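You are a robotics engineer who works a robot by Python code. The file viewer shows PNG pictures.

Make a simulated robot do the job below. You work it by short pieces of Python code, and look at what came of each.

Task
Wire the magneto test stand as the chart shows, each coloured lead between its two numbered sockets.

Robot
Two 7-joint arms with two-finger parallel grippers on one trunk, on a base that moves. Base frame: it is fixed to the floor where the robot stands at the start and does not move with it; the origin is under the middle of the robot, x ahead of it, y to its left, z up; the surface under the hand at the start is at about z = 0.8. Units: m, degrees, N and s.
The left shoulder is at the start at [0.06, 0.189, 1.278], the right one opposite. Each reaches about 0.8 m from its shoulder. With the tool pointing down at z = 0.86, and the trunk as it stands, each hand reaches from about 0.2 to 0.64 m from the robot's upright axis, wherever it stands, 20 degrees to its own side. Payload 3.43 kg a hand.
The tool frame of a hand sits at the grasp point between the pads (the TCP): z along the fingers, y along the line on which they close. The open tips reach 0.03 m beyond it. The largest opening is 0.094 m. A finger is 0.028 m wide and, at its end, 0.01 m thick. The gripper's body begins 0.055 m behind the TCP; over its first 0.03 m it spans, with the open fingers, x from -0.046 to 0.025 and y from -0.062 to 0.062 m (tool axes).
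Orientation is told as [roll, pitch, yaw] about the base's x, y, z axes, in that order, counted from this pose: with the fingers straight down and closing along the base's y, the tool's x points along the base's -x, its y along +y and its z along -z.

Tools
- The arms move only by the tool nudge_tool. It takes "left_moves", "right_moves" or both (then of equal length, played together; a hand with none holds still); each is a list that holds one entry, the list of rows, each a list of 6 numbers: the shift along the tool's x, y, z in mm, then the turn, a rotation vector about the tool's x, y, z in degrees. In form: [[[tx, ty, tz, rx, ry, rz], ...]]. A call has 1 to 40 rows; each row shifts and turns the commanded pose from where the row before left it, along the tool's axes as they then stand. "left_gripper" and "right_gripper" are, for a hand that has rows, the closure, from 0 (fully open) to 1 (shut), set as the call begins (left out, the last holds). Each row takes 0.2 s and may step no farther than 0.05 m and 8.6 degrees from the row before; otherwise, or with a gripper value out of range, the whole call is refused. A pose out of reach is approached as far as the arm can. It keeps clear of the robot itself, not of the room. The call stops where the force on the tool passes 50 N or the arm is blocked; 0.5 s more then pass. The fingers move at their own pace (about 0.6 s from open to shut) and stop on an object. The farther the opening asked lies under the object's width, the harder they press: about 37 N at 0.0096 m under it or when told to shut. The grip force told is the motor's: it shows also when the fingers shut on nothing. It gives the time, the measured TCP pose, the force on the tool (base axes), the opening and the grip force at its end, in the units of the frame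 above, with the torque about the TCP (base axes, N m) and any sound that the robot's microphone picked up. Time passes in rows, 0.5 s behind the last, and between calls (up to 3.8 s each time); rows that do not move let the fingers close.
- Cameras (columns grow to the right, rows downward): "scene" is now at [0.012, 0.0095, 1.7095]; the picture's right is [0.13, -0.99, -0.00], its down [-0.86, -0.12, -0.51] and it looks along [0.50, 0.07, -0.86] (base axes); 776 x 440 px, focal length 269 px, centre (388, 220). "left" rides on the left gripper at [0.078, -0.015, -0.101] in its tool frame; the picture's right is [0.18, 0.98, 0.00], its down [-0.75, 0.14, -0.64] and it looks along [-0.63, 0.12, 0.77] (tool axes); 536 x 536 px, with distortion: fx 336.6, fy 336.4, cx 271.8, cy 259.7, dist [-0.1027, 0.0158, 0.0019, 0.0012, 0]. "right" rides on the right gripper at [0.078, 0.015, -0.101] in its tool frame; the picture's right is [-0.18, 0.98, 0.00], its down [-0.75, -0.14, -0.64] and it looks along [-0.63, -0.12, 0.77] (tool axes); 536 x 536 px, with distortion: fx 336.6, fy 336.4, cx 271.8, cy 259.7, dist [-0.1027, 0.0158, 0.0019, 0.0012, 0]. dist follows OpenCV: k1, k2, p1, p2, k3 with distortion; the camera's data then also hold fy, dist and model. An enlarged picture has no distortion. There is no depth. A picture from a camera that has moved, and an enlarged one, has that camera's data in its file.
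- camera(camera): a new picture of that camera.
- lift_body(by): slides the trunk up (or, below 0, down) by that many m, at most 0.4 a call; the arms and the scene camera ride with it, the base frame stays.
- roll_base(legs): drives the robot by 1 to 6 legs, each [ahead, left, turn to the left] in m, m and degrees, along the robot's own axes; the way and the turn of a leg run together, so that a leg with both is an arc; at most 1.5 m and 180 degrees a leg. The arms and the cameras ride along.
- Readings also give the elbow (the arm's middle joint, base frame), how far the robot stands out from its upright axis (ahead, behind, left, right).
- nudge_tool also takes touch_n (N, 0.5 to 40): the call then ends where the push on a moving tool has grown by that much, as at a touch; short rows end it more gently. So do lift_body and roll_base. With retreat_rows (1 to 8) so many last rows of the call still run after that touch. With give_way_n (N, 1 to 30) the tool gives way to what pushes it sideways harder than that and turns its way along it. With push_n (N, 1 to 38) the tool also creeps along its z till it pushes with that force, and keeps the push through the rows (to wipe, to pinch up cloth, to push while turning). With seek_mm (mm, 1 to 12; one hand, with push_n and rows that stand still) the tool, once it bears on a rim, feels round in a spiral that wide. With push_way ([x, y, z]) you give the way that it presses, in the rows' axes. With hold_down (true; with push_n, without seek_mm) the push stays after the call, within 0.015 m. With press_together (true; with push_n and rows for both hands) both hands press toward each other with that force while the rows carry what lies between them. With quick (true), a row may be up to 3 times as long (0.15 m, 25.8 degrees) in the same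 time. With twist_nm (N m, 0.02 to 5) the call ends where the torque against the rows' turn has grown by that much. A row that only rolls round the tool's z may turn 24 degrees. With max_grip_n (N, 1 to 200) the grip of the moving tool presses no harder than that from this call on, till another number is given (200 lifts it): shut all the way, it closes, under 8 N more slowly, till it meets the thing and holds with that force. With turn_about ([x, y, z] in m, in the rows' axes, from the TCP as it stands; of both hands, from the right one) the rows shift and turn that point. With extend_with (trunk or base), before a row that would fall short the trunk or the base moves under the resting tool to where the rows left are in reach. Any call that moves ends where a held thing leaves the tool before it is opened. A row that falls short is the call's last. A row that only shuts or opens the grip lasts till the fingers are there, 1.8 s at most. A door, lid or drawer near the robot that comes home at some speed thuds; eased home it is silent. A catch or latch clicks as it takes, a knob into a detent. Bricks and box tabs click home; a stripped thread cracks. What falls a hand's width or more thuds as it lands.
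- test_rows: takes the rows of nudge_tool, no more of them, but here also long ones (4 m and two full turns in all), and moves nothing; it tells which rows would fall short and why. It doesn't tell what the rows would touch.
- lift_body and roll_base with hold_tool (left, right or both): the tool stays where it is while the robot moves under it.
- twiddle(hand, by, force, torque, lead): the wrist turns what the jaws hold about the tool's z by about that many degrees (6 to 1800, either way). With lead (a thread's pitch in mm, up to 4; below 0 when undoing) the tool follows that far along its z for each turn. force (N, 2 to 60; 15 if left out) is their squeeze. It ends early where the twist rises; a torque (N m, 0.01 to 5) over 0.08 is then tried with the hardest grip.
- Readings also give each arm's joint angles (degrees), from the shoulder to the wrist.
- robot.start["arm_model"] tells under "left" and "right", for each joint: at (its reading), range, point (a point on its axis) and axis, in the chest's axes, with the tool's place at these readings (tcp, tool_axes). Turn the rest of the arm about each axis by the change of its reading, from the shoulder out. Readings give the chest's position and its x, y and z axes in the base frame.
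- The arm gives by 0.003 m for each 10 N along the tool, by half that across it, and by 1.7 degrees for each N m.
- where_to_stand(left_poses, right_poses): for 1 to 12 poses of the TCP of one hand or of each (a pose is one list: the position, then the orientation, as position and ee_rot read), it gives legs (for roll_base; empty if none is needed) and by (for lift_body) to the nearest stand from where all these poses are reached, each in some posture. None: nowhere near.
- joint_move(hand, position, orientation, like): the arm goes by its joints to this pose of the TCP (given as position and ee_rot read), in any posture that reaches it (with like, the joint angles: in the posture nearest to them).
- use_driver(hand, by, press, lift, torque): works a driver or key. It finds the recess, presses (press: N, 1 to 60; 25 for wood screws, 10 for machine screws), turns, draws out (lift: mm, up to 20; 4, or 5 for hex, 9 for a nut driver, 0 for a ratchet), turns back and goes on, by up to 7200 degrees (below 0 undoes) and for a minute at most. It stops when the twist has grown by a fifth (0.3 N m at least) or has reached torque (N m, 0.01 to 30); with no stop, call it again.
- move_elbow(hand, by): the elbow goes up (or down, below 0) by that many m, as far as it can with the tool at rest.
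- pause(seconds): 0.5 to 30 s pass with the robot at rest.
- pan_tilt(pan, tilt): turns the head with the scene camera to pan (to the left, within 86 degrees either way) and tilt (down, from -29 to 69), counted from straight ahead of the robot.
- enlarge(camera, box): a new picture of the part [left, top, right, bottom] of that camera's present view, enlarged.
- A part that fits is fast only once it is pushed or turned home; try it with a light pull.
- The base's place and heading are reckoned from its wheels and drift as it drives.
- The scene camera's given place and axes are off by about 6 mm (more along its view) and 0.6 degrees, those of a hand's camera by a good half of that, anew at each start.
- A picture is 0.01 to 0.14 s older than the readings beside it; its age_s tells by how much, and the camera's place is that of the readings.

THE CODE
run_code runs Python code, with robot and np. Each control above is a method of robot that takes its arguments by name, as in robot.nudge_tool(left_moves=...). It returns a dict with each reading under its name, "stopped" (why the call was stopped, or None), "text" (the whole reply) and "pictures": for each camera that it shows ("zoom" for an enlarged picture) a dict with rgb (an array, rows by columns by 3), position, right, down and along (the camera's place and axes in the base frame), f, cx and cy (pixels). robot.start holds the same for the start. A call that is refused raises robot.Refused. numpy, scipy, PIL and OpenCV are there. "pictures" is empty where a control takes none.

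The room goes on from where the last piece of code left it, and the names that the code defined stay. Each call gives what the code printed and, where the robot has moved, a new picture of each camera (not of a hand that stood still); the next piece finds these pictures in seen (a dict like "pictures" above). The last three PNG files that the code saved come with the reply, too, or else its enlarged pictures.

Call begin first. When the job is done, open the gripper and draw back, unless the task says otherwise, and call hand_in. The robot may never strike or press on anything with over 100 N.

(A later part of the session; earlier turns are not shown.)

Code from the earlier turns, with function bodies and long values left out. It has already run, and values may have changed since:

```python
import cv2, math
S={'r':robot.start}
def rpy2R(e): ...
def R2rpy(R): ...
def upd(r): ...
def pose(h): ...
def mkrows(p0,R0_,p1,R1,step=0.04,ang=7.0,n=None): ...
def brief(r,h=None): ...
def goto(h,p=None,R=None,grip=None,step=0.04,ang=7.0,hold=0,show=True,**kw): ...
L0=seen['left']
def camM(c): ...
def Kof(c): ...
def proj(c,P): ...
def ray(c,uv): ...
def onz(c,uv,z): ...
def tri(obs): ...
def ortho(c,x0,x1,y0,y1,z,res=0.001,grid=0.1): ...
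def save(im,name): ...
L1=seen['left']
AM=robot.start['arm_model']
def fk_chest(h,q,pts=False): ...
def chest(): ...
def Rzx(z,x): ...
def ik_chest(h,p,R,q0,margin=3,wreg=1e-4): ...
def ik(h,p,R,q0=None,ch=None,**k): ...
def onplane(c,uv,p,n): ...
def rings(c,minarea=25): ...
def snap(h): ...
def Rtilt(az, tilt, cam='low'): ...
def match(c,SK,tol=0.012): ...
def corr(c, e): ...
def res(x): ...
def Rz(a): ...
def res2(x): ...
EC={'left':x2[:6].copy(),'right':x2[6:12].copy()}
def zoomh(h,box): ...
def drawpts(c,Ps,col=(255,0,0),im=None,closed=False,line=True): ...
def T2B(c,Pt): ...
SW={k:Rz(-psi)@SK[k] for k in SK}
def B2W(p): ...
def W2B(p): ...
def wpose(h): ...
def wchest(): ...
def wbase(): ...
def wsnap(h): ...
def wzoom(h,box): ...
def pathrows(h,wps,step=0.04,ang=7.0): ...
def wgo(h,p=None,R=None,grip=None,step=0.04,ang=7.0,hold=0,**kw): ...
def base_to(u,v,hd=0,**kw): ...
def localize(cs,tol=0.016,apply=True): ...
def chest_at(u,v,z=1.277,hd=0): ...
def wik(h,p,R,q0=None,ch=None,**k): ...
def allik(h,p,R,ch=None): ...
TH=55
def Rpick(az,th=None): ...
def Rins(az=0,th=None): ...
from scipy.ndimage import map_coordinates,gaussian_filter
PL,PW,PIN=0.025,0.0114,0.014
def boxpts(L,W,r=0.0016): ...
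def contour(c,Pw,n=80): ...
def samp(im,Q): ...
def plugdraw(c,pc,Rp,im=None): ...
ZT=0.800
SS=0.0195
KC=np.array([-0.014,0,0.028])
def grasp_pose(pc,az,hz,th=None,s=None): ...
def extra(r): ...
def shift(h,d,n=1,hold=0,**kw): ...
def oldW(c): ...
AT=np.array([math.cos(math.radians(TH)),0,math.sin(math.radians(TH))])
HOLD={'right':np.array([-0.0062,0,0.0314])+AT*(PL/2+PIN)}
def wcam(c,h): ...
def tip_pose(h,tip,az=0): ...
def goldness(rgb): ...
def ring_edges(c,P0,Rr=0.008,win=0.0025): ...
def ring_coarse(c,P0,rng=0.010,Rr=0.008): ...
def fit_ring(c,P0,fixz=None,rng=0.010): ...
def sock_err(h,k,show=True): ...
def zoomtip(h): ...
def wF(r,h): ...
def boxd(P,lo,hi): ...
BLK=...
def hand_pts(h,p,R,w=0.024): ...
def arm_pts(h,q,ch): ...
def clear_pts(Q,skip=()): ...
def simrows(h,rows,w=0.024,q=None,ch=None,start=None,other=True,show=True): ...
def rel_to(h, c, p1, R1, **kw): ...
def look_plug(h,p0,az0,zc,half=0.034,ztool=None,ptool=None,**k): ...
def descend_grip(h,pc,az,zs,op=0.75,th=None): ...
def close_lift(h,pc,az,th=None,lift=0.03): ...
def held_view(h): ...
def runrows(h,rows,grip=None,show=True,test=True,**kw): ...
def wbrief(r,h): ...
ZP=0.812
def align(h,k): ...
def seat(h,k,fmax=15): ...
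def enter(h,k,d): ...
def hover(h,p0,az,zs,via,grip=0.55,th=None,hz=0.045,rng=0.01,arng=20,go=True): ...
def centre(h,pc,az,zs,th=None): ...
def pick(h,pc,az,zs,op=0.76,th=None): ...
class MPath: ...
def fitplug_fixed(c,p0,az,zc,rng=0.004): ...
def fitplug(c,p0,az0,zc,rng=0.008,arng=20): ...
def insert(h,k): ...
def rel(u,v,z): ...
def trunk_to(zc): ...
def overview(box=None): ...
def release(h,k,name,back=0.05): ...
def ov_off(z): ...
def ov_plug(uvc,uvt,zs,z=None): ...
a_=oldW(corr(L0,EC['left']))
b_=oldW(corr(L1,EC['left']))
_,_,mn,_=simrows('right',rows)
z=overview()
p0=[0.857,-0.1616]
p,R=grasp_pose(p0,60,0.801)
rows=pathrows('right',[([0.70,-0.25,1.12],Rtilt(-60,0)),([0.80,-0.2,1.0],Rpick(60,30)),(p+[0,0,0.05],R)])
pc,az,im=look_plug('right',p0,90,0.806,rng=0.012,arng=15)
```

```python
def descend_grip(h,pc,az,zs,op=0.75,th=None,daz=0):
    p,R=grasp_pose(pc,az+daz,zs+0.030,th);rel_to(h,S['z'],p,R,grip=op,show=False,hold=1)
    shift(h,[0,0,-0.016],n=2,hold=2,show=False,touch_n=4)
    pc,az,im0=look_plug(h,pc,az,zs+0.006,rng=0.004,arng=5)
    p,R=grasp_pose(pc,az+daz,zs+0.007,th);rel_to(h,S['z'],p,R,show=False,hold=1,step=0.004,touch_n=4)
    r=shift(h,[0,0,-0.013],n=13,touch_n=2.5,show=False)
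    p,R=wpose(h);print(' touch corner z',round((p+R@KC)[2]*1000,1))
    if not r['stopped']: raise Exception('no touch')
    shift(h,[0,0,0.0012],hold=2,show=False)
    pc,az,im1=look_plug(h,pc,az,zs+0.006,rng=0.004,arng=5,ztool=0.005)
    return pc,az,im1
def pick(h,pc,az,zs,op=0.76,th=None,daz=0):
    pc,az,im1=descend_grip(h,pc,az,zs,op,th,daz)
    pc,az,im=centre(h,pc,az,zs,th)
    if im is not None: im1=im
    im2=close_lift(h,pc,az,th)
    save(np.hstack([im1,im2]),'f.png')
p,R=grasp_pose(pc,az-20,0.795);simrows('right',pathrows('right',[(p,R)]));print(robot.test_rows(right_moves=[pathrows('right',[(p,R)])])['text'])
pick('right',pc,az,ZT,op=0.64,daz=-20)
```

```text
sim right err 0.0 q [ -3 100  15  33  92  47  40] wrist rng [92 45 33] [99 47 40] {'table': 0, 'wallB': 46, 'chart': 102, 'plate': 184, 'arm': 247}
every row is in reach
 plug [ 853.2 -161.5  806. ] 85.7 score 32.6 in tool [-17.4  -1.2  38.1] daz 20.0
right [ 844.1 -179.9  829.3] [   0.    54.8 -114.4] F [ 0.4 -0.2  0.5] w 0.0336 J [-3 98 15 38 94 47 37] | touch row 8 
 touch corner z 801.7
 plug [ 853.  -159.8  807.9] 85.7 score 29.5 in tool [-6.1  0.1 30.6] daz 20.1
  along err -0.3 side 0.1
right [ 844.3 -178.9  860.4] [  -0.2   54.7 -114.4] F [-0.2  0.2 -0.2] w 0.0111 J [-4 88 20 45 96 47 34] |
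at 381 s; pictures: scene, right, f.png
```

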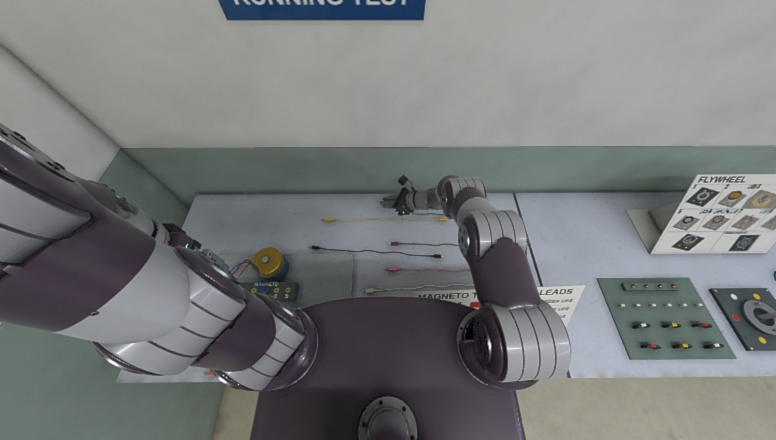

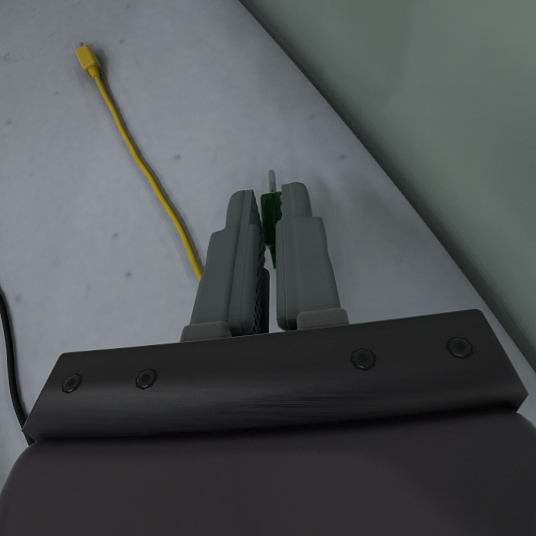

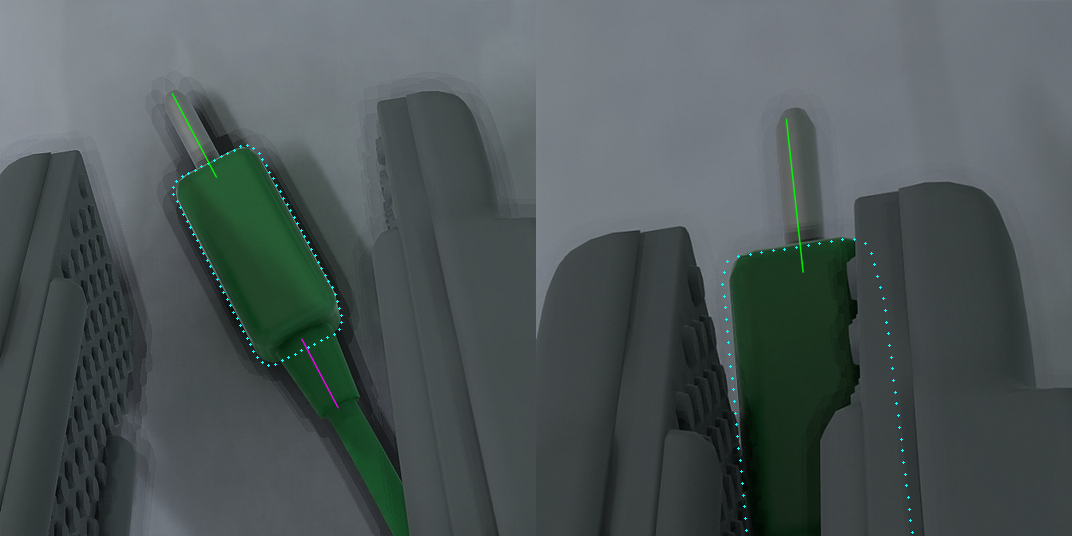

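```python
HOLD['right']=HOLD['right']+[0,0.0005,0]+AT*0.001
rows=pathrows('right',[([0.83,-0.22,0.95],Rpick(66,40)),([0.78,-0.32,1.06],Rpick(66,5)),([0.77,-0.40,1.13],Rtilt(-55,20)),([0.77,-0.44,1.18],Rtilt(-35,30))],step=0.02,ang=5)
simrows('right',rows)
r=runrows('right',rows+[[0]*6]*3)
trunk_to(1.357)
r=wgo('right',[0.735,-0.39,1.256],Rtilt(-25,30),step=0.008,ang=3)
r=base_to(0.07,0.12,0)
r=upd(robot.pause(seconds=5))
localize([wsnap('left')])
print(wpose('right')[0])
z=overview()
```

```text
sim right err 0.0 q [  3  24   6 112 -52  19  78] wrist rng [-52  19  35] [ 93  44 110] {'wallB': 48, 'table': 49, 'chart': 163, 'plate': 204, 'arm': 247}
right [ 769.5 -443.4 1178. ] [  0.4 -29.9 -35.5] F [-0.2 -0.3  0. ] w 0.011 J [  4  21  11 110 -50  19  76] | 
trunk 1.356 None
right [ 734.  -390.3 1258.4] [ -0.3 -30.1 -24.6] F [-0.  -0.5 -0.3] w 0.011 J [ -2  12  14 118 -60  15  82] | 
base [ 0.066  0.118 -0.476] None
localize n 6 shift [-0.6 -2.7] rot -0.19 res 0.59
[ 0.5427 -0.103   1.2587]
at 400 s; pictures: scene, right, left, 618_zoom.png
```

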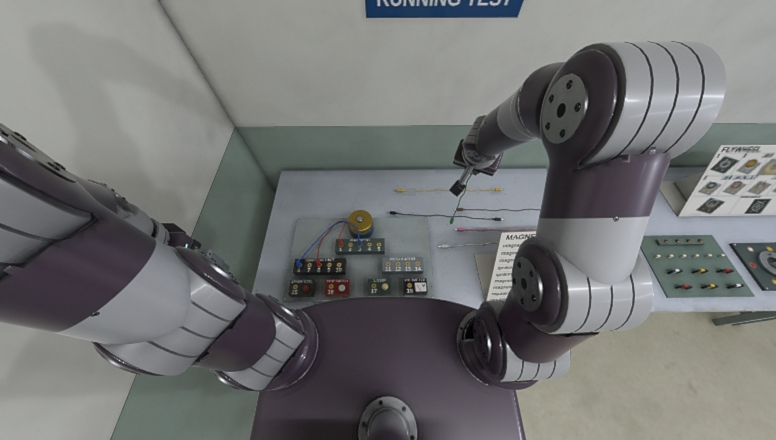

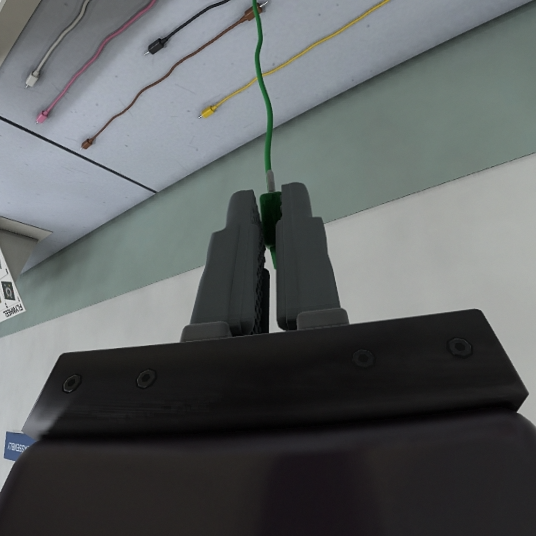

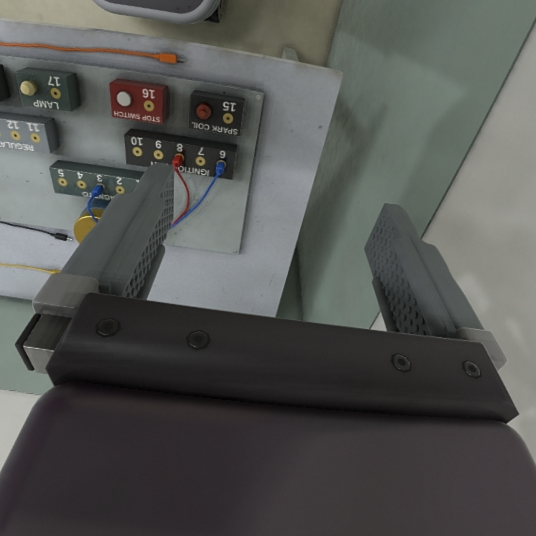

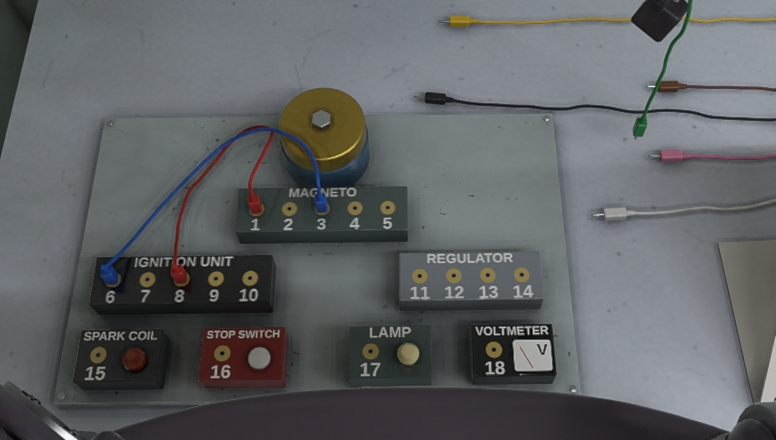

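```python
r=wgo('right',[0.545,0.03,1.256],Rtilt(-20,30),step=0.006,ang=3,hold=8)
trunk_to(1.305)
pe,Re=tip_pose('right',SW[2]+[0,0,0.025],4);p0=wpose('right')[0]
wps=[]
for f,zz,a_ in[(0.5,1.155,-12),(0.9,1.08,-4),(1.0,1.0,4)]:
    wps.append((np.r_[p0[:2]+(pe-p0)[:2]*f,zz],Rins(a_)))
rows=pathrows('right',wps+[(pe,Re)],step=0.015,ang=4)+[[0]*6]*3
simrows('right',rows+mkrows(pe,Re,pe-[0,0,0.039],Re))
r=runrows('right',rows)
d,im1,n,e=sock_err('right',2)
save(im1,'f.png')
```

```text
right [ 543.7   29.7 1256.3] [  0.2 -29.7 -20.2] F [ 0.1  0.2 -0.4] w 0.011 J [-23  15  16 111 -54  24  90] | 
trunk 1.306 None
sim right err 0.0 q [ -52   69   30   66 -112   27  156] wrist rng [-112   24   95] [-58  28 156] {'mag': 4, 'p3': 6, 'p1': 7, 'ign': 28, 'drum': 34}
right [496.5 251.9 919.4] [ -0.5 -35.    4. ] F [ 0.2  0.  -0.3] w 0.011 J [ -52   55   46   61 -104   26  147] | 
socket 2 [1.7 0.9 1.4] n 72 e 0.036 | socket-tip [  0.6   2.4 -23.8]
at 416 s; pictures: scene, right, left, f.png
```

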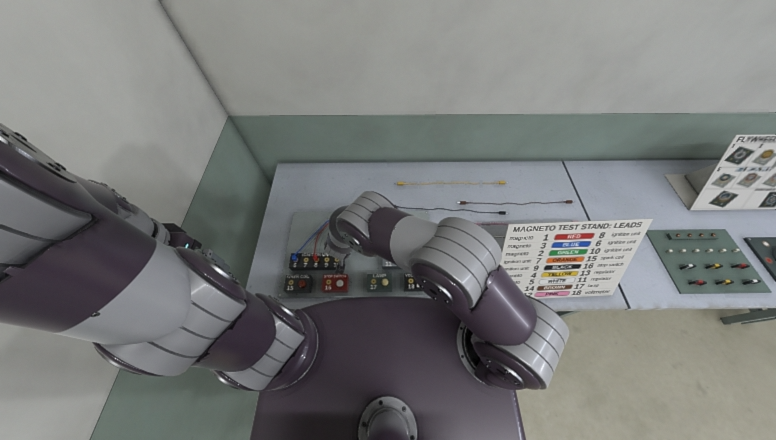

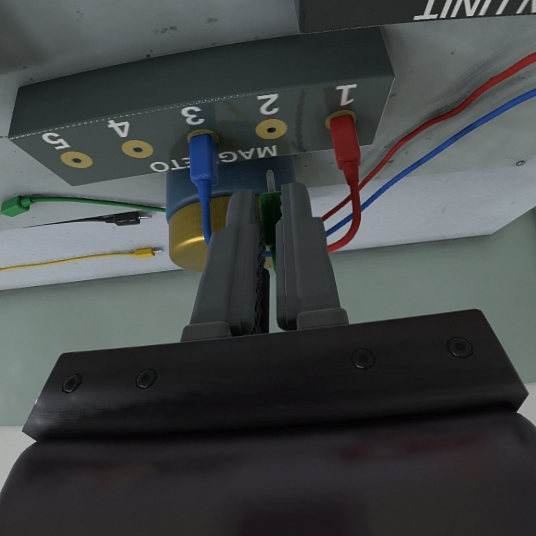

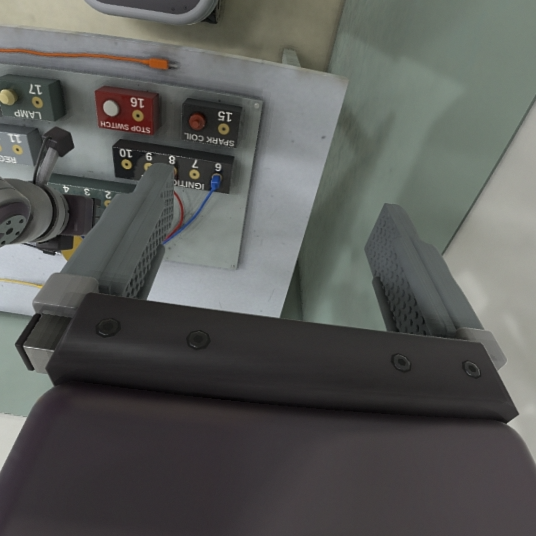

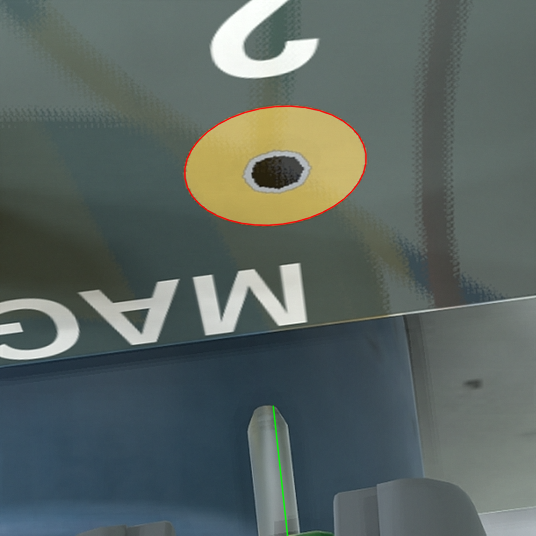

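```python
def pin_fix(h,z=None):
    if z is None:
        c=wsnap(h);u,v=proj(c,T2B(c,HOLD[h]-AT*0.007))[0];z=wzoom(h,[u-45,v-45,u+45,v+45])
    im=gaussian_filter(z['rgb'].astype(float),(1,1,0));ys=np.arange(-0.004,0.00401,0.00005);al=np.linspace(0.003,0.010,15)
    P=np.array([[HOLD[h]-AT*a+[0,y,0] for y in ys] for a in al]);V=samp(im,proj(z,T2B(z,P.reshape(-1,3)))).reshape(len(al),len(ys),3)
    G=np.minimum(np.linalg.norm(V[:,4:]-V[:,:-4],axis=2),25).mean(0);yy=ys[2:-2];best=(0,0,0)
    for w in range(66,76):
        s=np.sqrt(G[w:]*G[:-w]);i=s.argmax()
        if s[i]>best[0]:best=(s[i],(yy[i]+yy[i+w])/2,w*0.05)
    print('  pin side offset',round(best[1]*1000,2),'width',round(best[2],2),'score',round(best[0],1))
    if abs(best[1])<0.0016 and best[0]>5: HOLD[h]=HOLD[h]+[0,best[1],0]
def insert(h,k):
    pin_fix(h);d,im1=align(h,k);d,im2=enter(h,k,d);ims=[im2];ok=False
    if d[2]>0.0022:
        ok,im3=seat(h,k);ims.append(im3);print('snap',ok)
    save(np.hstack(ims),'f.png');S['ims']=ims[:1];return ok
if insert('right',2): release('right',2,'green')
```

```text
pin side offset -0.7 width 3.3 score 25.0
socket 2 [1.7 0.9 1.4] n 72 e 0.039 | socket-tip [  0.6   3.1 -23.8]
socket 2 [2.6 0.4 0.8] n 68 e 0.032 | socket-tip [-0.5 -1.5 -3.9]
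socket 2 [2.3 0.5 0.1] n 68 e 0.032 | socket-tip [ 0.6 -1.2 -3.8]
socket 2 [1.7 0.6 1.9] n 69 e 0.035 | socket-tip [-0.2  0.5 -3.8]
right [496.3 254.9 892.5] [ -0.2 -34.8   4. ] F [-1.8  0.5 -0.5] w 0.011 J [ -52   62   42   58 -105   26  148] | touch row 9 
socket 2 [1.1 1.2 0.4] n 67 e 0.034 | socket-tip [ 1.  -0.1  4. ]
  push 0 [-1.8  1.3  2.2] z 890.0
  push 1 [-2.3  1.6  4.2] z 889.6
  push 2 [0.3 1.2 6.7] z 887.7
  push 3 [-2.7 -0.8 10. ] z 887.0
right [495.2 255.5 883. ] [ -0.2 -35.3   3.9] F [-3.   0.4  7.8] w 0.011 J [ -52   64   42   56 -106   26  149] |  heard: snap
  push 4 [-3.   0.4  7.8] z 883.0
  push 5 [-2.1 -1.6 10.9] z 882.3
  push 6 [-2.8 -1.8 16.2] z 882.1
snap True
  pull [-1.5  3.2 -3.2]
right [467.8 252.4 922.6] [ -0.2 -35.3   4.1] F [ 0.4 -0.   0.2] w 0.0226 J [ -55   52   49   63 -106   28  152] |
at 437 s; pictures: scene, right, f.png
```

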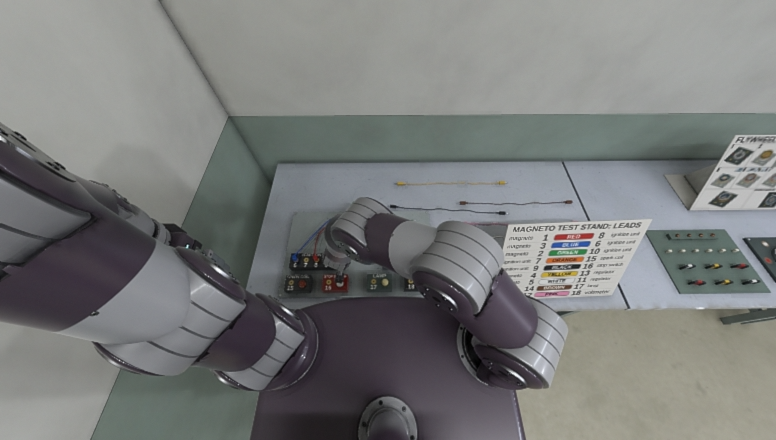

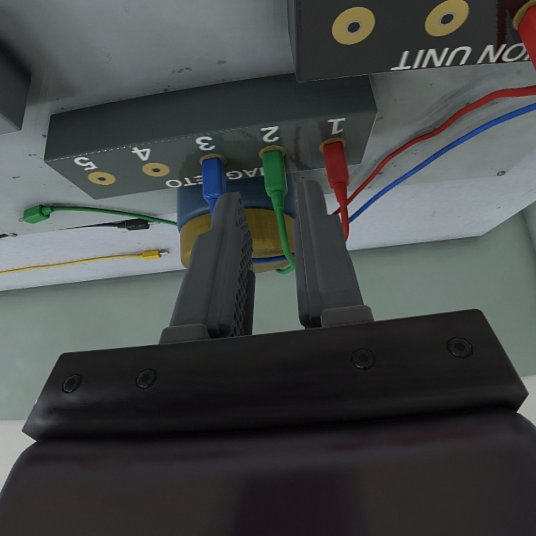

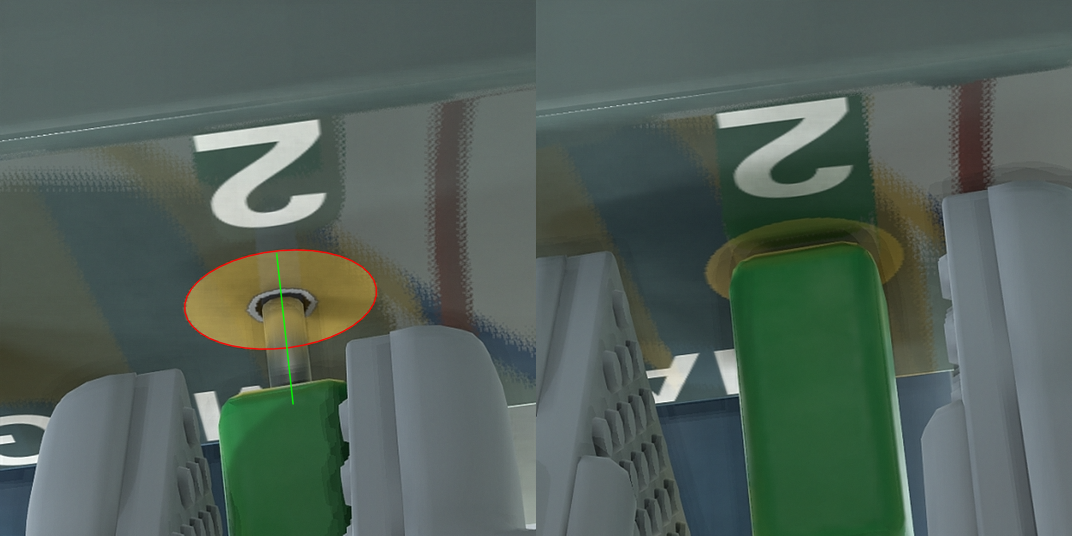

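```python
def park_right():
    p,R=wpose('right');zc=wchest()[0][2]
    return runrows('right',pathrows('right',[(p+[-0.005,0,0.07],Rtilt(10,25)),(np.r_[rel(0.37,-0.02,0)[:2],1.09],Rtilt(5,10)),(rel(0.36,-0.17,zc-0.08),Rtilt(0,0)),(rel(0.22,-0.40,zc-0.07),Rtilt(0,0))]),show=False)
park_right();trunk_to(1.277)
z=overview()
```

```text
trunk 1.278 None
at 444 s; pictures: scene, right, left, 689_zoom.png
```

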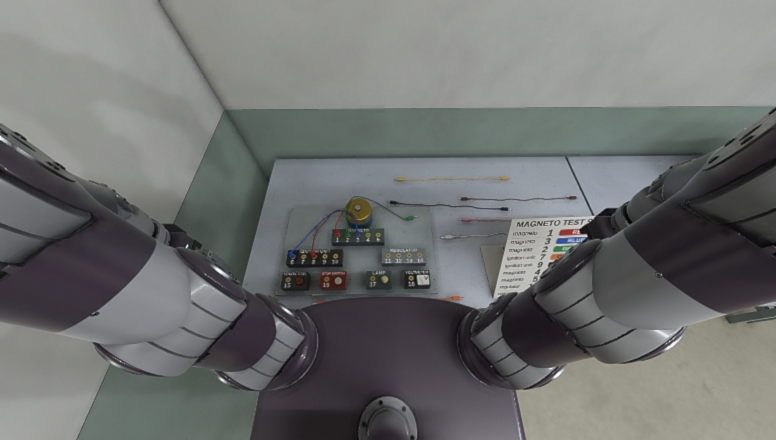

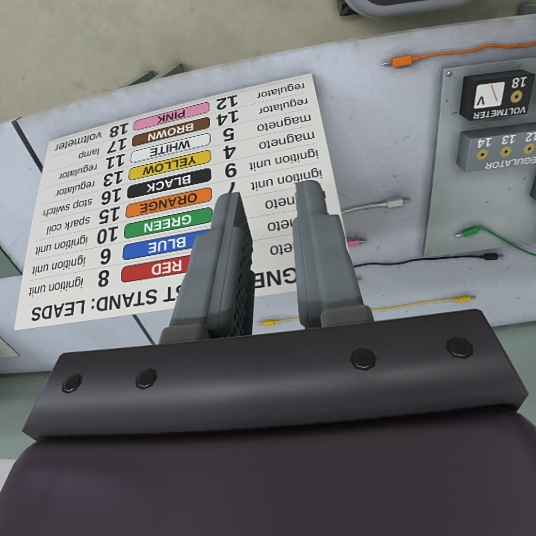

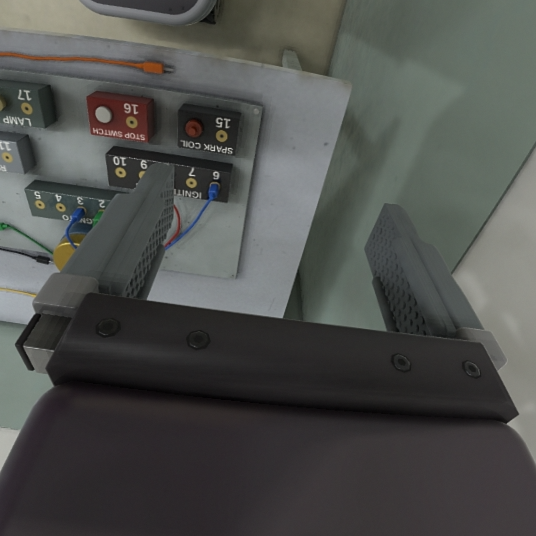

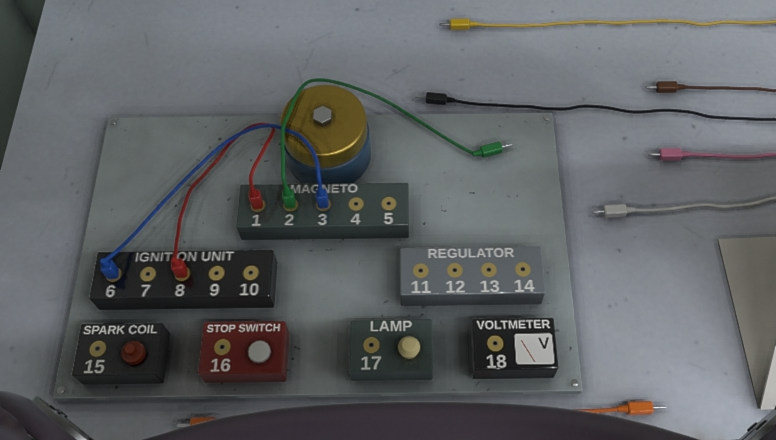

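```python
p0,az=ov_plug((491,149),(511,144),ZP)
def options(p0,az,zs,bases,hands=('left','right'),dazs=(0,),th=None):
    for d in dazs:
        p,R=grasp_pose(p0,az+d,zs+0.001,th)
        for h in hands:
            for bb in bases:
                ch=chest_at(*bb)
                for q in allik(h,p,R,ch):
                    D=clear_pts(np.vstack([arm_pts(h,q,ch)[0],hand_pts(h,p,R)]),skip=('plate','table'))
                    print(d,h,bb,q.round().astype(int),{k:int(v*1000) for k,v in sorted(D.items(),key=lambda a:a[1])[:3]})
options(p0,az,ZP,[tuple(wbase()[:2].round(3)),(0.1,0.2)],dazs=(0,15))
```

```text
off [ 0.0017 -0.0037  0.    ] plug [0.6017 0.0281 0.82  ] -74.5
0 left (np.float64(0.067), np.float64(0.119)) [ -13   93   13   53  -79  -47 -153] {'drum': -7, 'mag': 5, 'p3': 28}
0 left (np.float64(0.067), np.float64(0.119)) [-13  89  22  45  99  47  30] {'drum': -7, 'mag': 5, 'p3': 28}
0 left (0.1, 0.2) [ -24   92   13   54  -65  -44 -157] {'drum': -7, 'mag': 5, 'p3': 28}
0 left (0.1, 0.2) [-24  88  23  47 113  43  26] {'drum': -7, 'mag': 5, 'p3': 28}
0 right (0.1, 0.2) [-27  91  18  46 116 -63 153] {'drum': -7, 'mag': 5, 'p3': 28}
15 left (np.float64(0.067), np.float64(0.119)) [ -17   85   22   60  -51  -46 -167] {'drum': 0, 'mag': 5, 'reg': 22}
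15 left (np.float64(0.067), np.float64(0.119)) [-17  79  37  46 126  43  17] {'drum': 0, 'mag': 5, 'reg': 22}
15 left (0.1, 0.2) [ -30   83   27   54  -37  -42 -169] {'drum': 0, 'mag': 5, 'reg': 22}
15 left (0.1, 0.2) [-30  81  33  49 141  41  13] {'drum': 0, 'mag': 5, 'reg': 22}
15 right (np.float64(0.067), np.float64(0.119)) [-35  97  12  42 112 -62 146] {'drum': 0, 'mag': 5, 'reg': 22}
15 right (0.1, 0.2) [-28  82  28  57  96 -55 164] {'drum': 0, 'mag': 5, 'reg': 22}
at 444 s; pictures: none, as the robot has not moved
```

```python
options(p0,az,ZP,[(0.067,0.119)],hands=('left',),dazs=(25,35))
options(p0,az,ZP,[(0.067,0.119)],hands=('left',),dazs=(0,20),th=48)
c=wsnap('left');zs=S['ov'];o=ov_off(zs)
print([ (onz(zs,uv,0.846)+o).round(4) for uv in[(240,184),(408,183),(411,225),(402,247),(541,246),(543,289),(401,290)]])
```

```text
25 left (0.067, 0.119) [ -21   75   46   44  -36  -42 -169] {'mag': 5, 'reg': 12, 'drum': 17}
25 left (0.067, 0.119) [-21  71  61  25 139  37  18] {'mag': 5, 'reg': 12, 'drum': 17}
35 left (0.067, 0.119) [ -26   69   72   15  -22  -32 -169] {'mag': 5, 'reg': 7, 'drum': 40}
35 left (0.067, 0.119) [-26  70  61  30 161  37   7] {'mag': 5, 'reg': 7, 'drum': 40}
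0 left (0.067, 0.119) [ -15   89   13   54  -83  -40 -148] {'drum': 4, 'mag': 18, 'reg': 48}
0 left (0.067, 0.119) [-15  87  19  50  96  40  34] {'drum': 4, 'mag': 18, 'reg': 48}
20 left (0.067, 0.119) [ -20   78   28   58  -45  -36 -165] {'drum': 8, 'mag': 19, 'reg': 26}
20 left (0.067, 0.119) [-20  74  40  47 131  34  19] {'drum': 8, 'mag': 19, 'reg': 26}
[array([0.5432, 0.315 , 0.846 ]), array([0.5429, 0.1262, 0.846 ]), array([0.4907, 0.123 , 0.846 ]), array([0.4646, 0.1328, 0.846 ]), array([ 0.4645, -0.0174,  0.846 ]), array([ 0.4153, -0.0157,  0.846 ]), array([0.4154, 0.1337, 0.846 ])]
at 444 s; pictures: none, as the robot has not moved
```

```python
def setTH(t):
    global TH,AT,SS
    TH=t;AT=np.array([math.cos(math.radians(t)),0,math.sin(math.radians(t))]);SS=0.028*math.cos(math.radians(t))+0.0034
BIAS={'right':0.0007,'left':0.0}
def close_lift(h,pc,az,th=None,lift=0.03):
    p,R=S['z']['tool'];ct=R.T@(pc-p);ct[1]=0;HOLD[h]=ct+AT*(PL/2+PIN+0.0002)+BIAS[h]*np.array([-AT[2],0,AT[0]])
    shift(h,[0,0,0],hold=3,grip=1.0,show=False)
    r=shift(h,[0,0,lift],n=3,hold=2)
    return held_view(h)
def hover(h,p0,az,zs,via,grip=0.55,hz=0.045,rng=0.01,arng=20,go=True,daz=0):
    p,R=grasp_pose(p0,az+daz,zs+0.001);rows=pathrows(h,list(via)+[(p+[0,0,hz],R)])
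    q,_,mn,e=simrows(h,rows+mkrows(p+[0,0,hz],R,p,R),w=0.024 if daz==0 else 0.036)
    tx=robot.test_rows(**{h+'_moves':[(rows+mkrows(p+[0,0,hz],R,p,R))[:40]]})['text']
    bad={k:v for k,v in mn.items() if v<0.004 and k not in('plate','table')}
    if bad or 'every' not in tx or not go: print('NOT RUN',bad,tx);return None
    runrows(h,rows+[[0]*6]*2,grip=grip)
    return look_plug(h,p0,az,zs+0.006,rng=rng,arng=arng)
setTH(50)
o=hover('left',p0,az,ZP,[([0.42,0.30,1.18],Rtilt(60,0)),([0.55,0.10,1.10],Rtilt(az+25+180,0)),([0.58,0.05,0.98],Rpick(az+25,35))],daz=25,grip=0.5)
if o: pc,az,im=o;save(im,'f.png')
```

```text
sim left err 0.0 q [-22  69  60  29 137  31  20] wrist rng [  0  12 -41] [137  45 157] {'plate': 0, 'table': 12, 'mag': 15, 'drum': 17, 'reg': 19}
left [587.6  46.4 885.1] [ -0.1  49.9 130.4] F [ 0.4 -0.5 -0.1] w 0.047 J [-22  54  74  26 133  29  24] | 
 plug [603.5  29.  818. ] -74.5 score 33.6 in tool [-37.   -1.6  61. ] daz -25.2
at 450 s; pictures: scene, left, f.png
```

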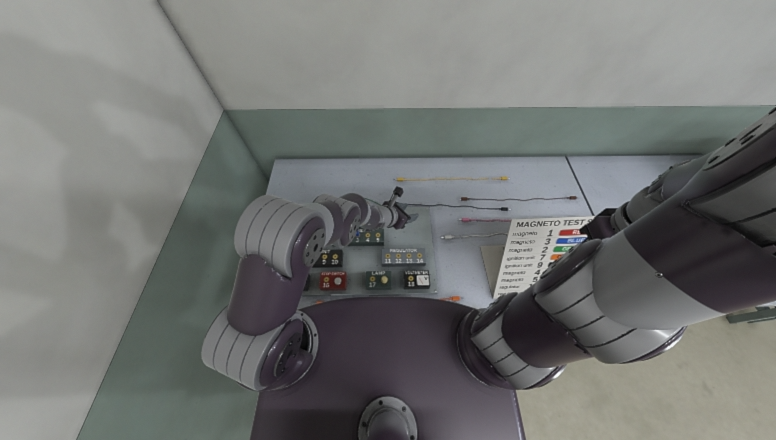

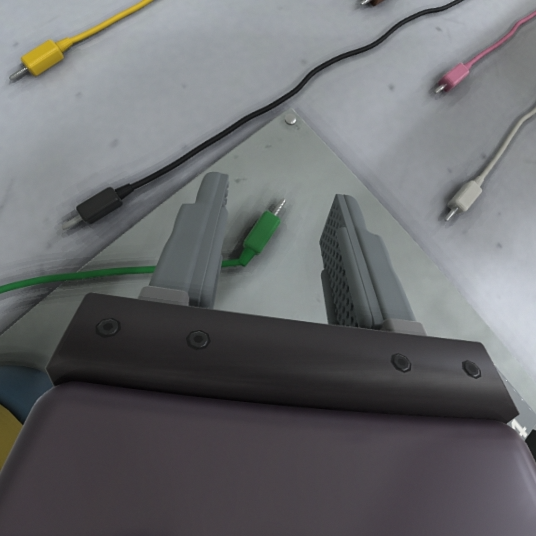

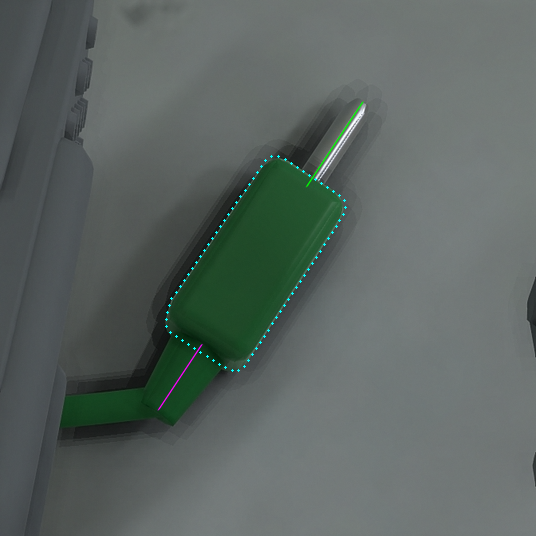

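```python
pick('left',pc,az,ZP,op=0.62,daz=25)
```

```text
plug [604.9  28.1 818. ] -74.5 score 32.9 in tool [-13.7   1.   39.8] daz -25.2
left [591.   44.9 842.9] [  0.3  50.2 130.7] F [ 0.9  0.1 -0.2] w 0.0358 J [-22  67  67  20 133  30  24] | touch row 9 
 touch corner z 814.2
 plug [605.1  30.5 819.4] -74.5 score 34.3 in tool [-5.5 -1.6 30.4] daz -24.7
  along err -1.6 side -1.6
left [591.1  45.4 842.7] [  0.3  50.2 130.7] F [-0.4  0.2  1.3] w 0.0358 J [-21  68  66  21 133  30  25] | touch row 5 
 plug [603.4  29.4 820.4] -74.5 score 35.8 in tool [-4.3  0.9 31.8] daz -24.8
  along err 0.2 side 0.9
left [589.1  47.1 874. ] [  0.5  49.9 130.8] F [-0.1  0.1  0.2] w 0.011 J [-21  58  72  25 133  29  25] |
at 462 s; pictures: scene, left, f.png
```

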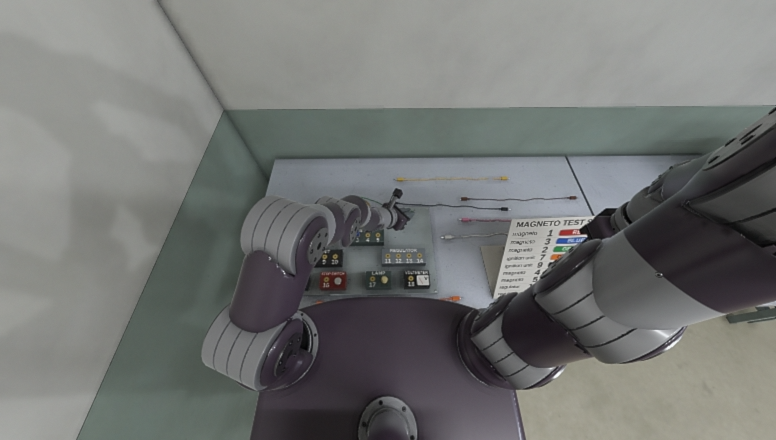

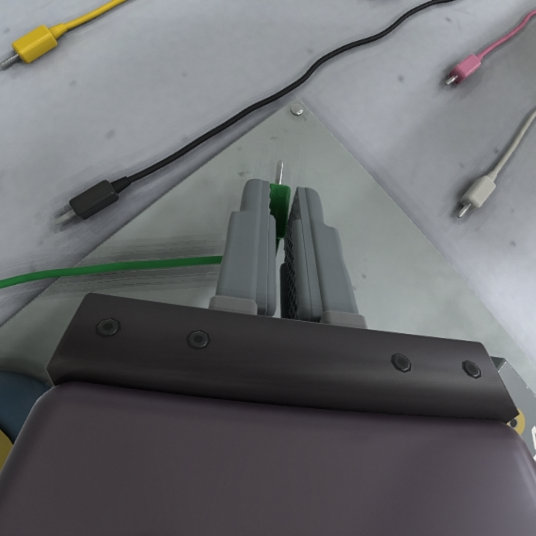

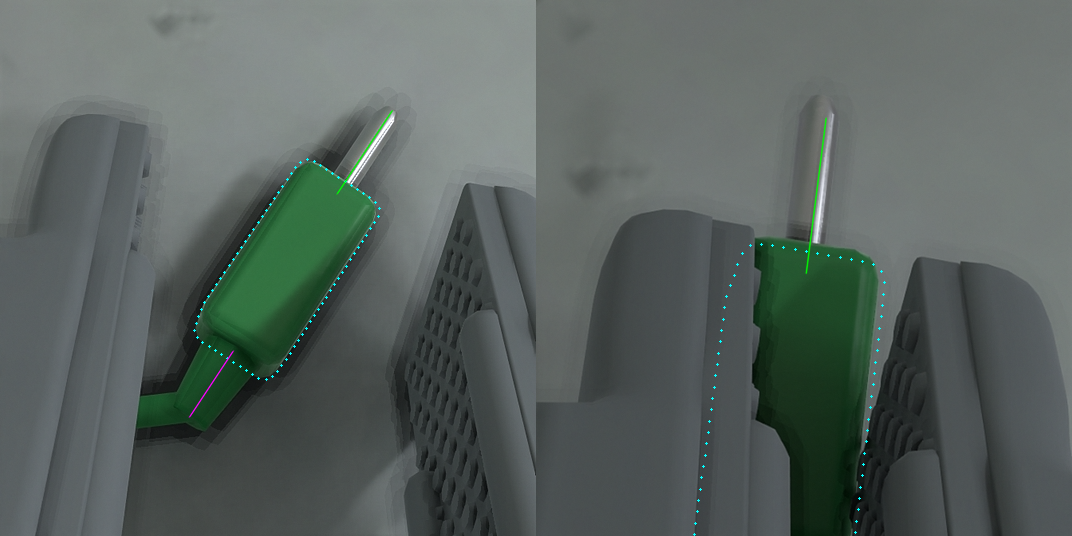

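```python
HOLD['left']=HOLD['left']+AT*0.0018
def shoulder(h):
    c,C=wchest();return c+C@np.array(AM[h]['point'][1])
def inplane(h,pts,step=0.015):
    # pts: list of (pos,tilt); tool kept in the arm's vertical plane, camera on the shoulder side
    s=shoulder(h);out=[]
    for (a,ta),(b_,tb) in zip(pts[:-1],pts[1:]):
        a=np.array(a,float);b_=np.array(b_,float);n=max(1,int(math.ceil(max(np.linalg.norm(b_-a)/step,abs(tb-ta)/5))))
        for i in range(0 if not out else 1,n+1):
            p=a+(b_-a)*i/n;out.append((p,Rtilt(math.degrees(math.atan2(p[1]-s[1],p[0]-s[0])),ta+(tb-ta)*i/n)))
    return out
ti=90-TH
pe,Re=tip_pose('left',SW[10]+[0,0,0.028],0)
rows=pathrows('left',[([0.58,0.06,0.97],Rpick(-49,35)),([0.56,0.12,1.08],Rtilt(131,0)),([0.55,0.18,1.13],Rtilt(40,0))]+inplane('left',[([0.54,0.24,1.15],0),([0.56,0.34,1.14],ti),([0.60,0.41,1.05],ti),([0.59,0.41,0.985],ti),([0.47,0.34,0.985],ti),(pe+[0,0.005,0.04],ti)])+[(pe,Re)],step=0.03,ang=6)+[[0]*6]*3
simrows('left',rows);print(len(rows))
r=runrows('left',rows)
d,im1,n,e=sock_err('left',10)
save(im1,'f.png')
```

```text
sim left err 0.0 q [ -5  54  42 120   4 -76   3] wrist rng [ -1 -76  -1] [128  44 154] {'drum': 31, 'p8': 45, 'ign': 47, 'plate': 56, 'mag': 58}
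77
left [412.9 293.9 922.6] [  0.1 -39.8  -0.2] F [ 0.1  0.1 -0.7] w 0.011 J [ -5  52  44 119   4 -75   3] | 
socket 10 [ 1.7 -1.2  0.9] n 72 e 0.036 | socket-tip [  2.5  -0.6 -25.5]
at 478 s; pictures: scene, left, f.png
```

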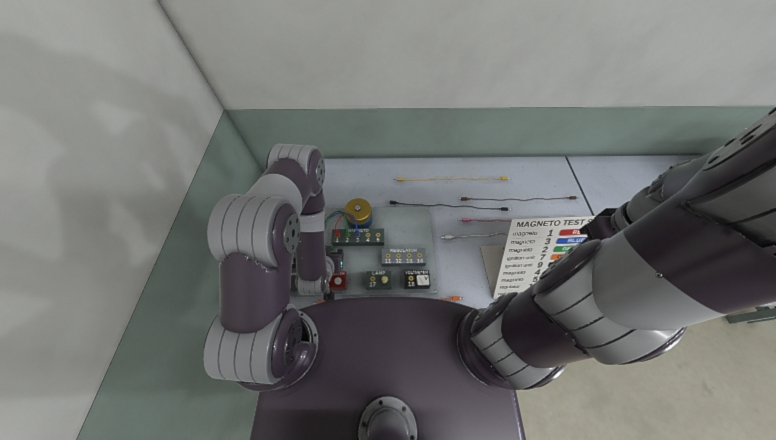

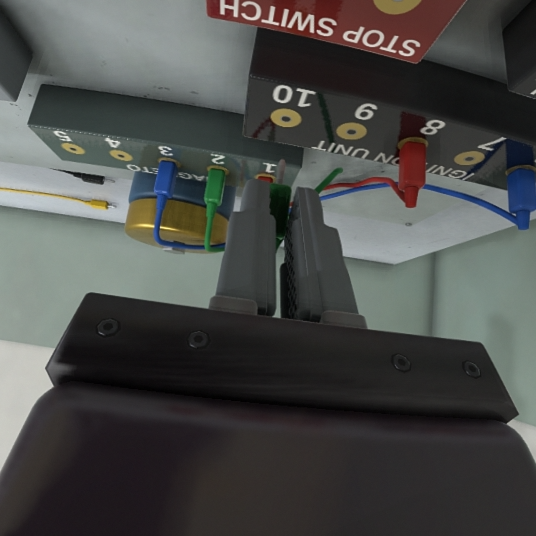

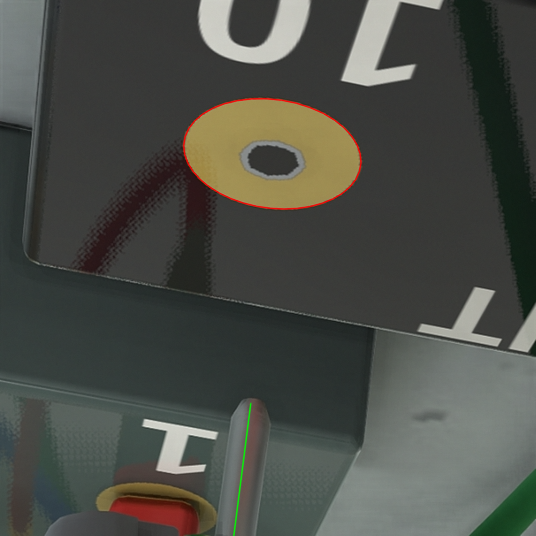

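```python
rows=pathrows('left',[tip_pose('left',SW[10]+[0,0,-0.014],0)]);_,_,mn,_=simrows('left',rows)
if mn['k16']>0.015 and insert('left',10): release('left',10,'green')
```

```text
sim left err 0.0 q [ -5  59  48 108   4 -75   3] wrist rng [  3 -75   3] [  4 -75   3] {'ign': 5, 'b16': 29, 'k16': 37, 'plate': 39, 'p8': 41}
  pin side offset 0.05 width 3.3 score 22.1
socket 10 [ 1.7 -1.2  0.9] n 72 e 0.036 | socket-tip [  2.5  -0.7 -25.5]
socket 10 [ 2.1 -0.6 -0.8] n 63 e 0.032 | socket-tip [-2.1  1.1 -5.7]
socket 10 [ 1.7 -0.3  0.7] n 67 e 0.039 | socket-tip [-0.9 -0.2 -5.3]
socket 10 [1.5 0.7 0. ] n 69 e 0.038 | socket-tip [-0.6  0.4 -5.6]
socket 10 [1.6 0.8 0.1] n 67 e 0.031 | socket-tip [-0.3  0.9 -6. ]
left [415.5 293.  892.3] [  0.4 -40.   -0.2] F [ 1.1  1.  -1.3] w 0.011 J [ -6  58  45 112   4 -75   3] | touch row 11 
socket 10 [ 0.8 -0.5 -0.3] n 52 e 0.032 | socket-tip [-0.7  0.   4.6]
  push 0 [ 0.2 -0.7  3.4] z 890.2
  push 1 [ 2.  -0.9  7.2] z 889.0
  push 2 [ 1.7 -0.9  9.4] z 887.8
  push 3 [ 0.1 -0.6 12.8] z 885.4
left [415.  292.6 883.2] [ -0.1 -40.9   0. ] F [-0.4  1.8 11.2] w 0.011 J [ -5  60  46 110   4 -77   4] |  heard: snap
  push 4 [-0.4  1.8 11.2] z 883.2
  push 5 [-2.  -0.1 15.6] z 882.9
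snap True
  pull [-2.1 -1.4 -1.8]
  (other way back)
left [399.2 292.5 929. ] [ -0.3 -40.1   0. ] F [ 0.5 -0.2  0.7] w 0.0228 J [ -6  51  47 120   4 -78   4] |
at 499 s; pictures: scene, left, f.png
```

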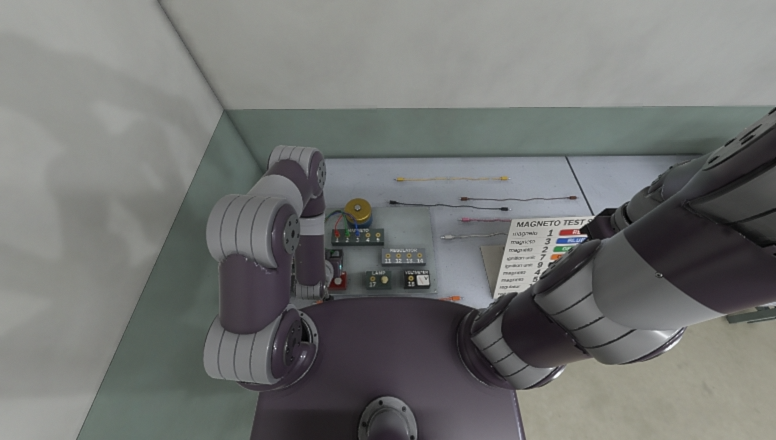

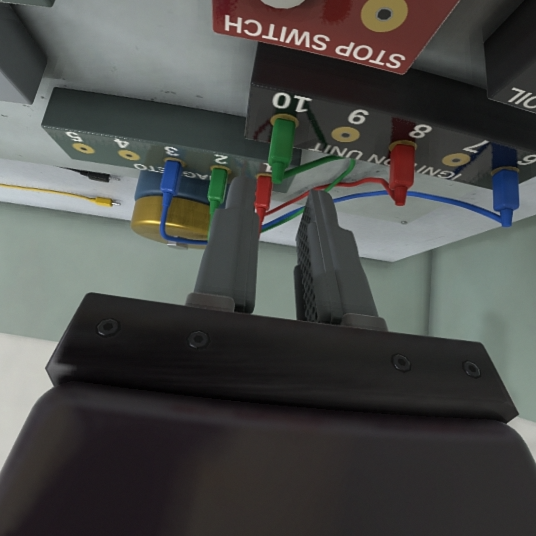

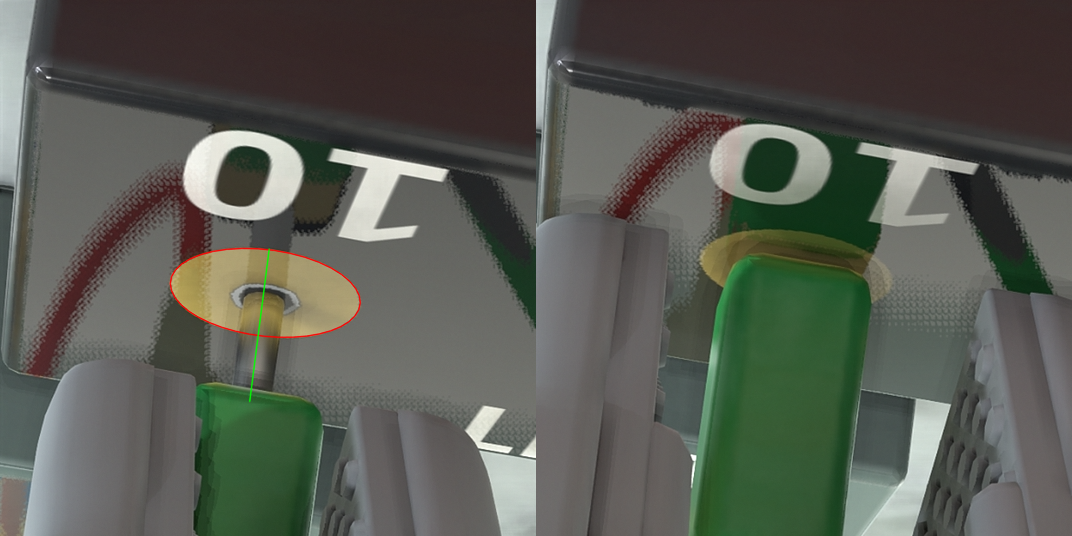

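```python
def seat_view(h,k,azp=0,c=None):
    c=c or wsnap(h);P=SW[k]+[0,0,0.010];u,v=proj(c,P)[0]
    u=min(max(u,45),491);v=min(max(v,45),491);return wzoom(h,[u-45,v-45,u+45,v+45])
zs_=[seat_view('left',k) for k in(10,8,2)]
save(np.hstack([z['rgb'] for z in zs_]),'f.png')
```

```text
at 499 s; pictures: f.png
```

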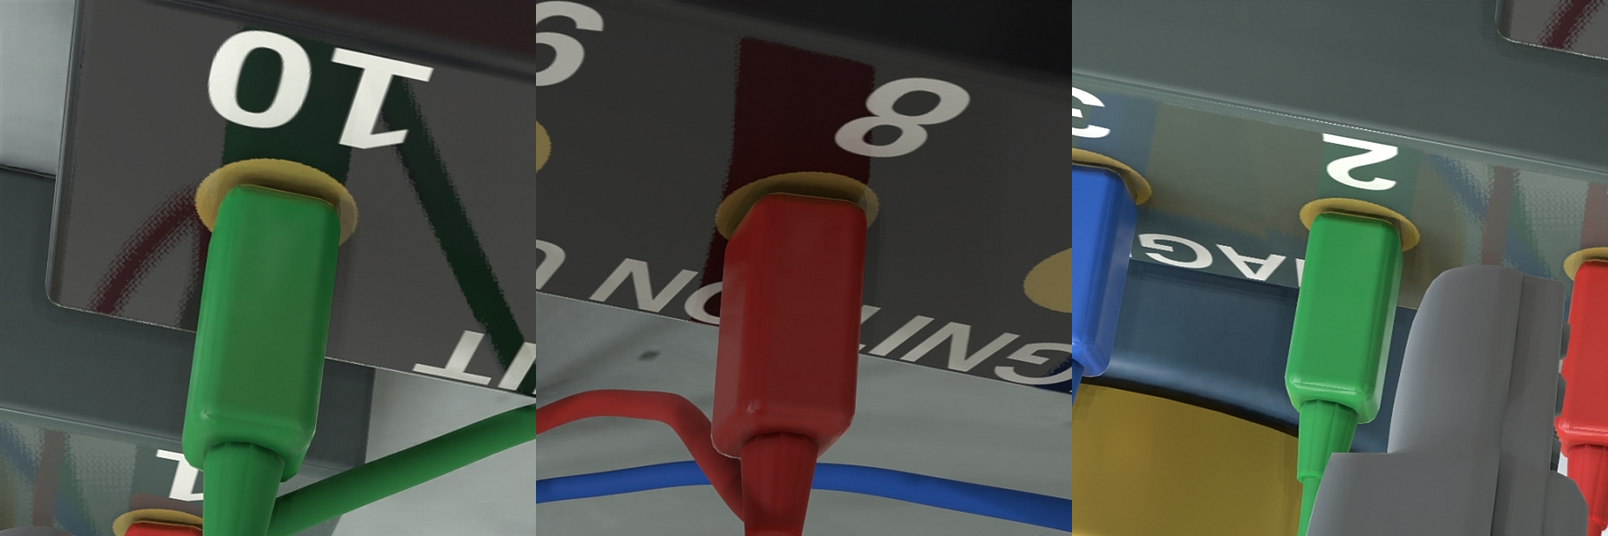

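```python
def seat(h,k,fmax=19):
    snapped=False;log=[]
    for i in range(12):
        r=shift(h,[0,0,-0.0025],n=2,hold=2,show=False);F=wF(r,h);snapped|='snap' in r['text'];log.append((round(float(F[2]),1),round(float(wpose(h)[0][2]*1000),1)))
        if F[2]>(16.5 if snapped else fmax):break
    print('  push',log,F.round(1))
    return snapped,zoomtip(h)
z_=wpose('left')[1][:,2]
shift('left',-(-z_*0.5+[0,0,0.55])*0.05+[0,0,0.001],n=10,hold=2,touch_n=4)
im0=zoomtip('left')
shift('left',[0,0,0],hold=3,grip=1.0)
for i in range(7):
    r=shift('left',[0,0,-0.002],n=2,hold=2,show=False);F=wF(r,'left');print(F.round(1),wpose('left')[0][2].round(4))
    if F[2]>18:break
S['ims']=[im0];release('left',10,'green')
```

```text
left [415.  293.2 883.5] [ -0.2 -40.2   0. ] F [ 0.5 -0.1 -0.8] w 0.0228 J [ -5  60  46 110   3 -76   3] | 
left [415.  293.5 883.8] [ -0.2 -40.2   0. ] F [ 0.2 -0.4 -0.2] w 0.0108 J [ -5  60  46 110   3 -76   3] | 
[-1.1  1.7  7.6] 0.8834
[-0.7 -0.1 13.4] 0.8834
[-1.3 -0.1 16.9] 0.8834
[-1.7  0.3 22.3] 0.8832
  pull [-2.6 -1.9 -6.1]
  (other way back)
left [398.7 294.4 930.8] [ -0.3 -40.    0. ] F [ 0.  -0.2  0.6] w 0.0229 J [ -5  50  48 120   3 -78   3] |
at 515 s; pictures: scene, f.png
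```

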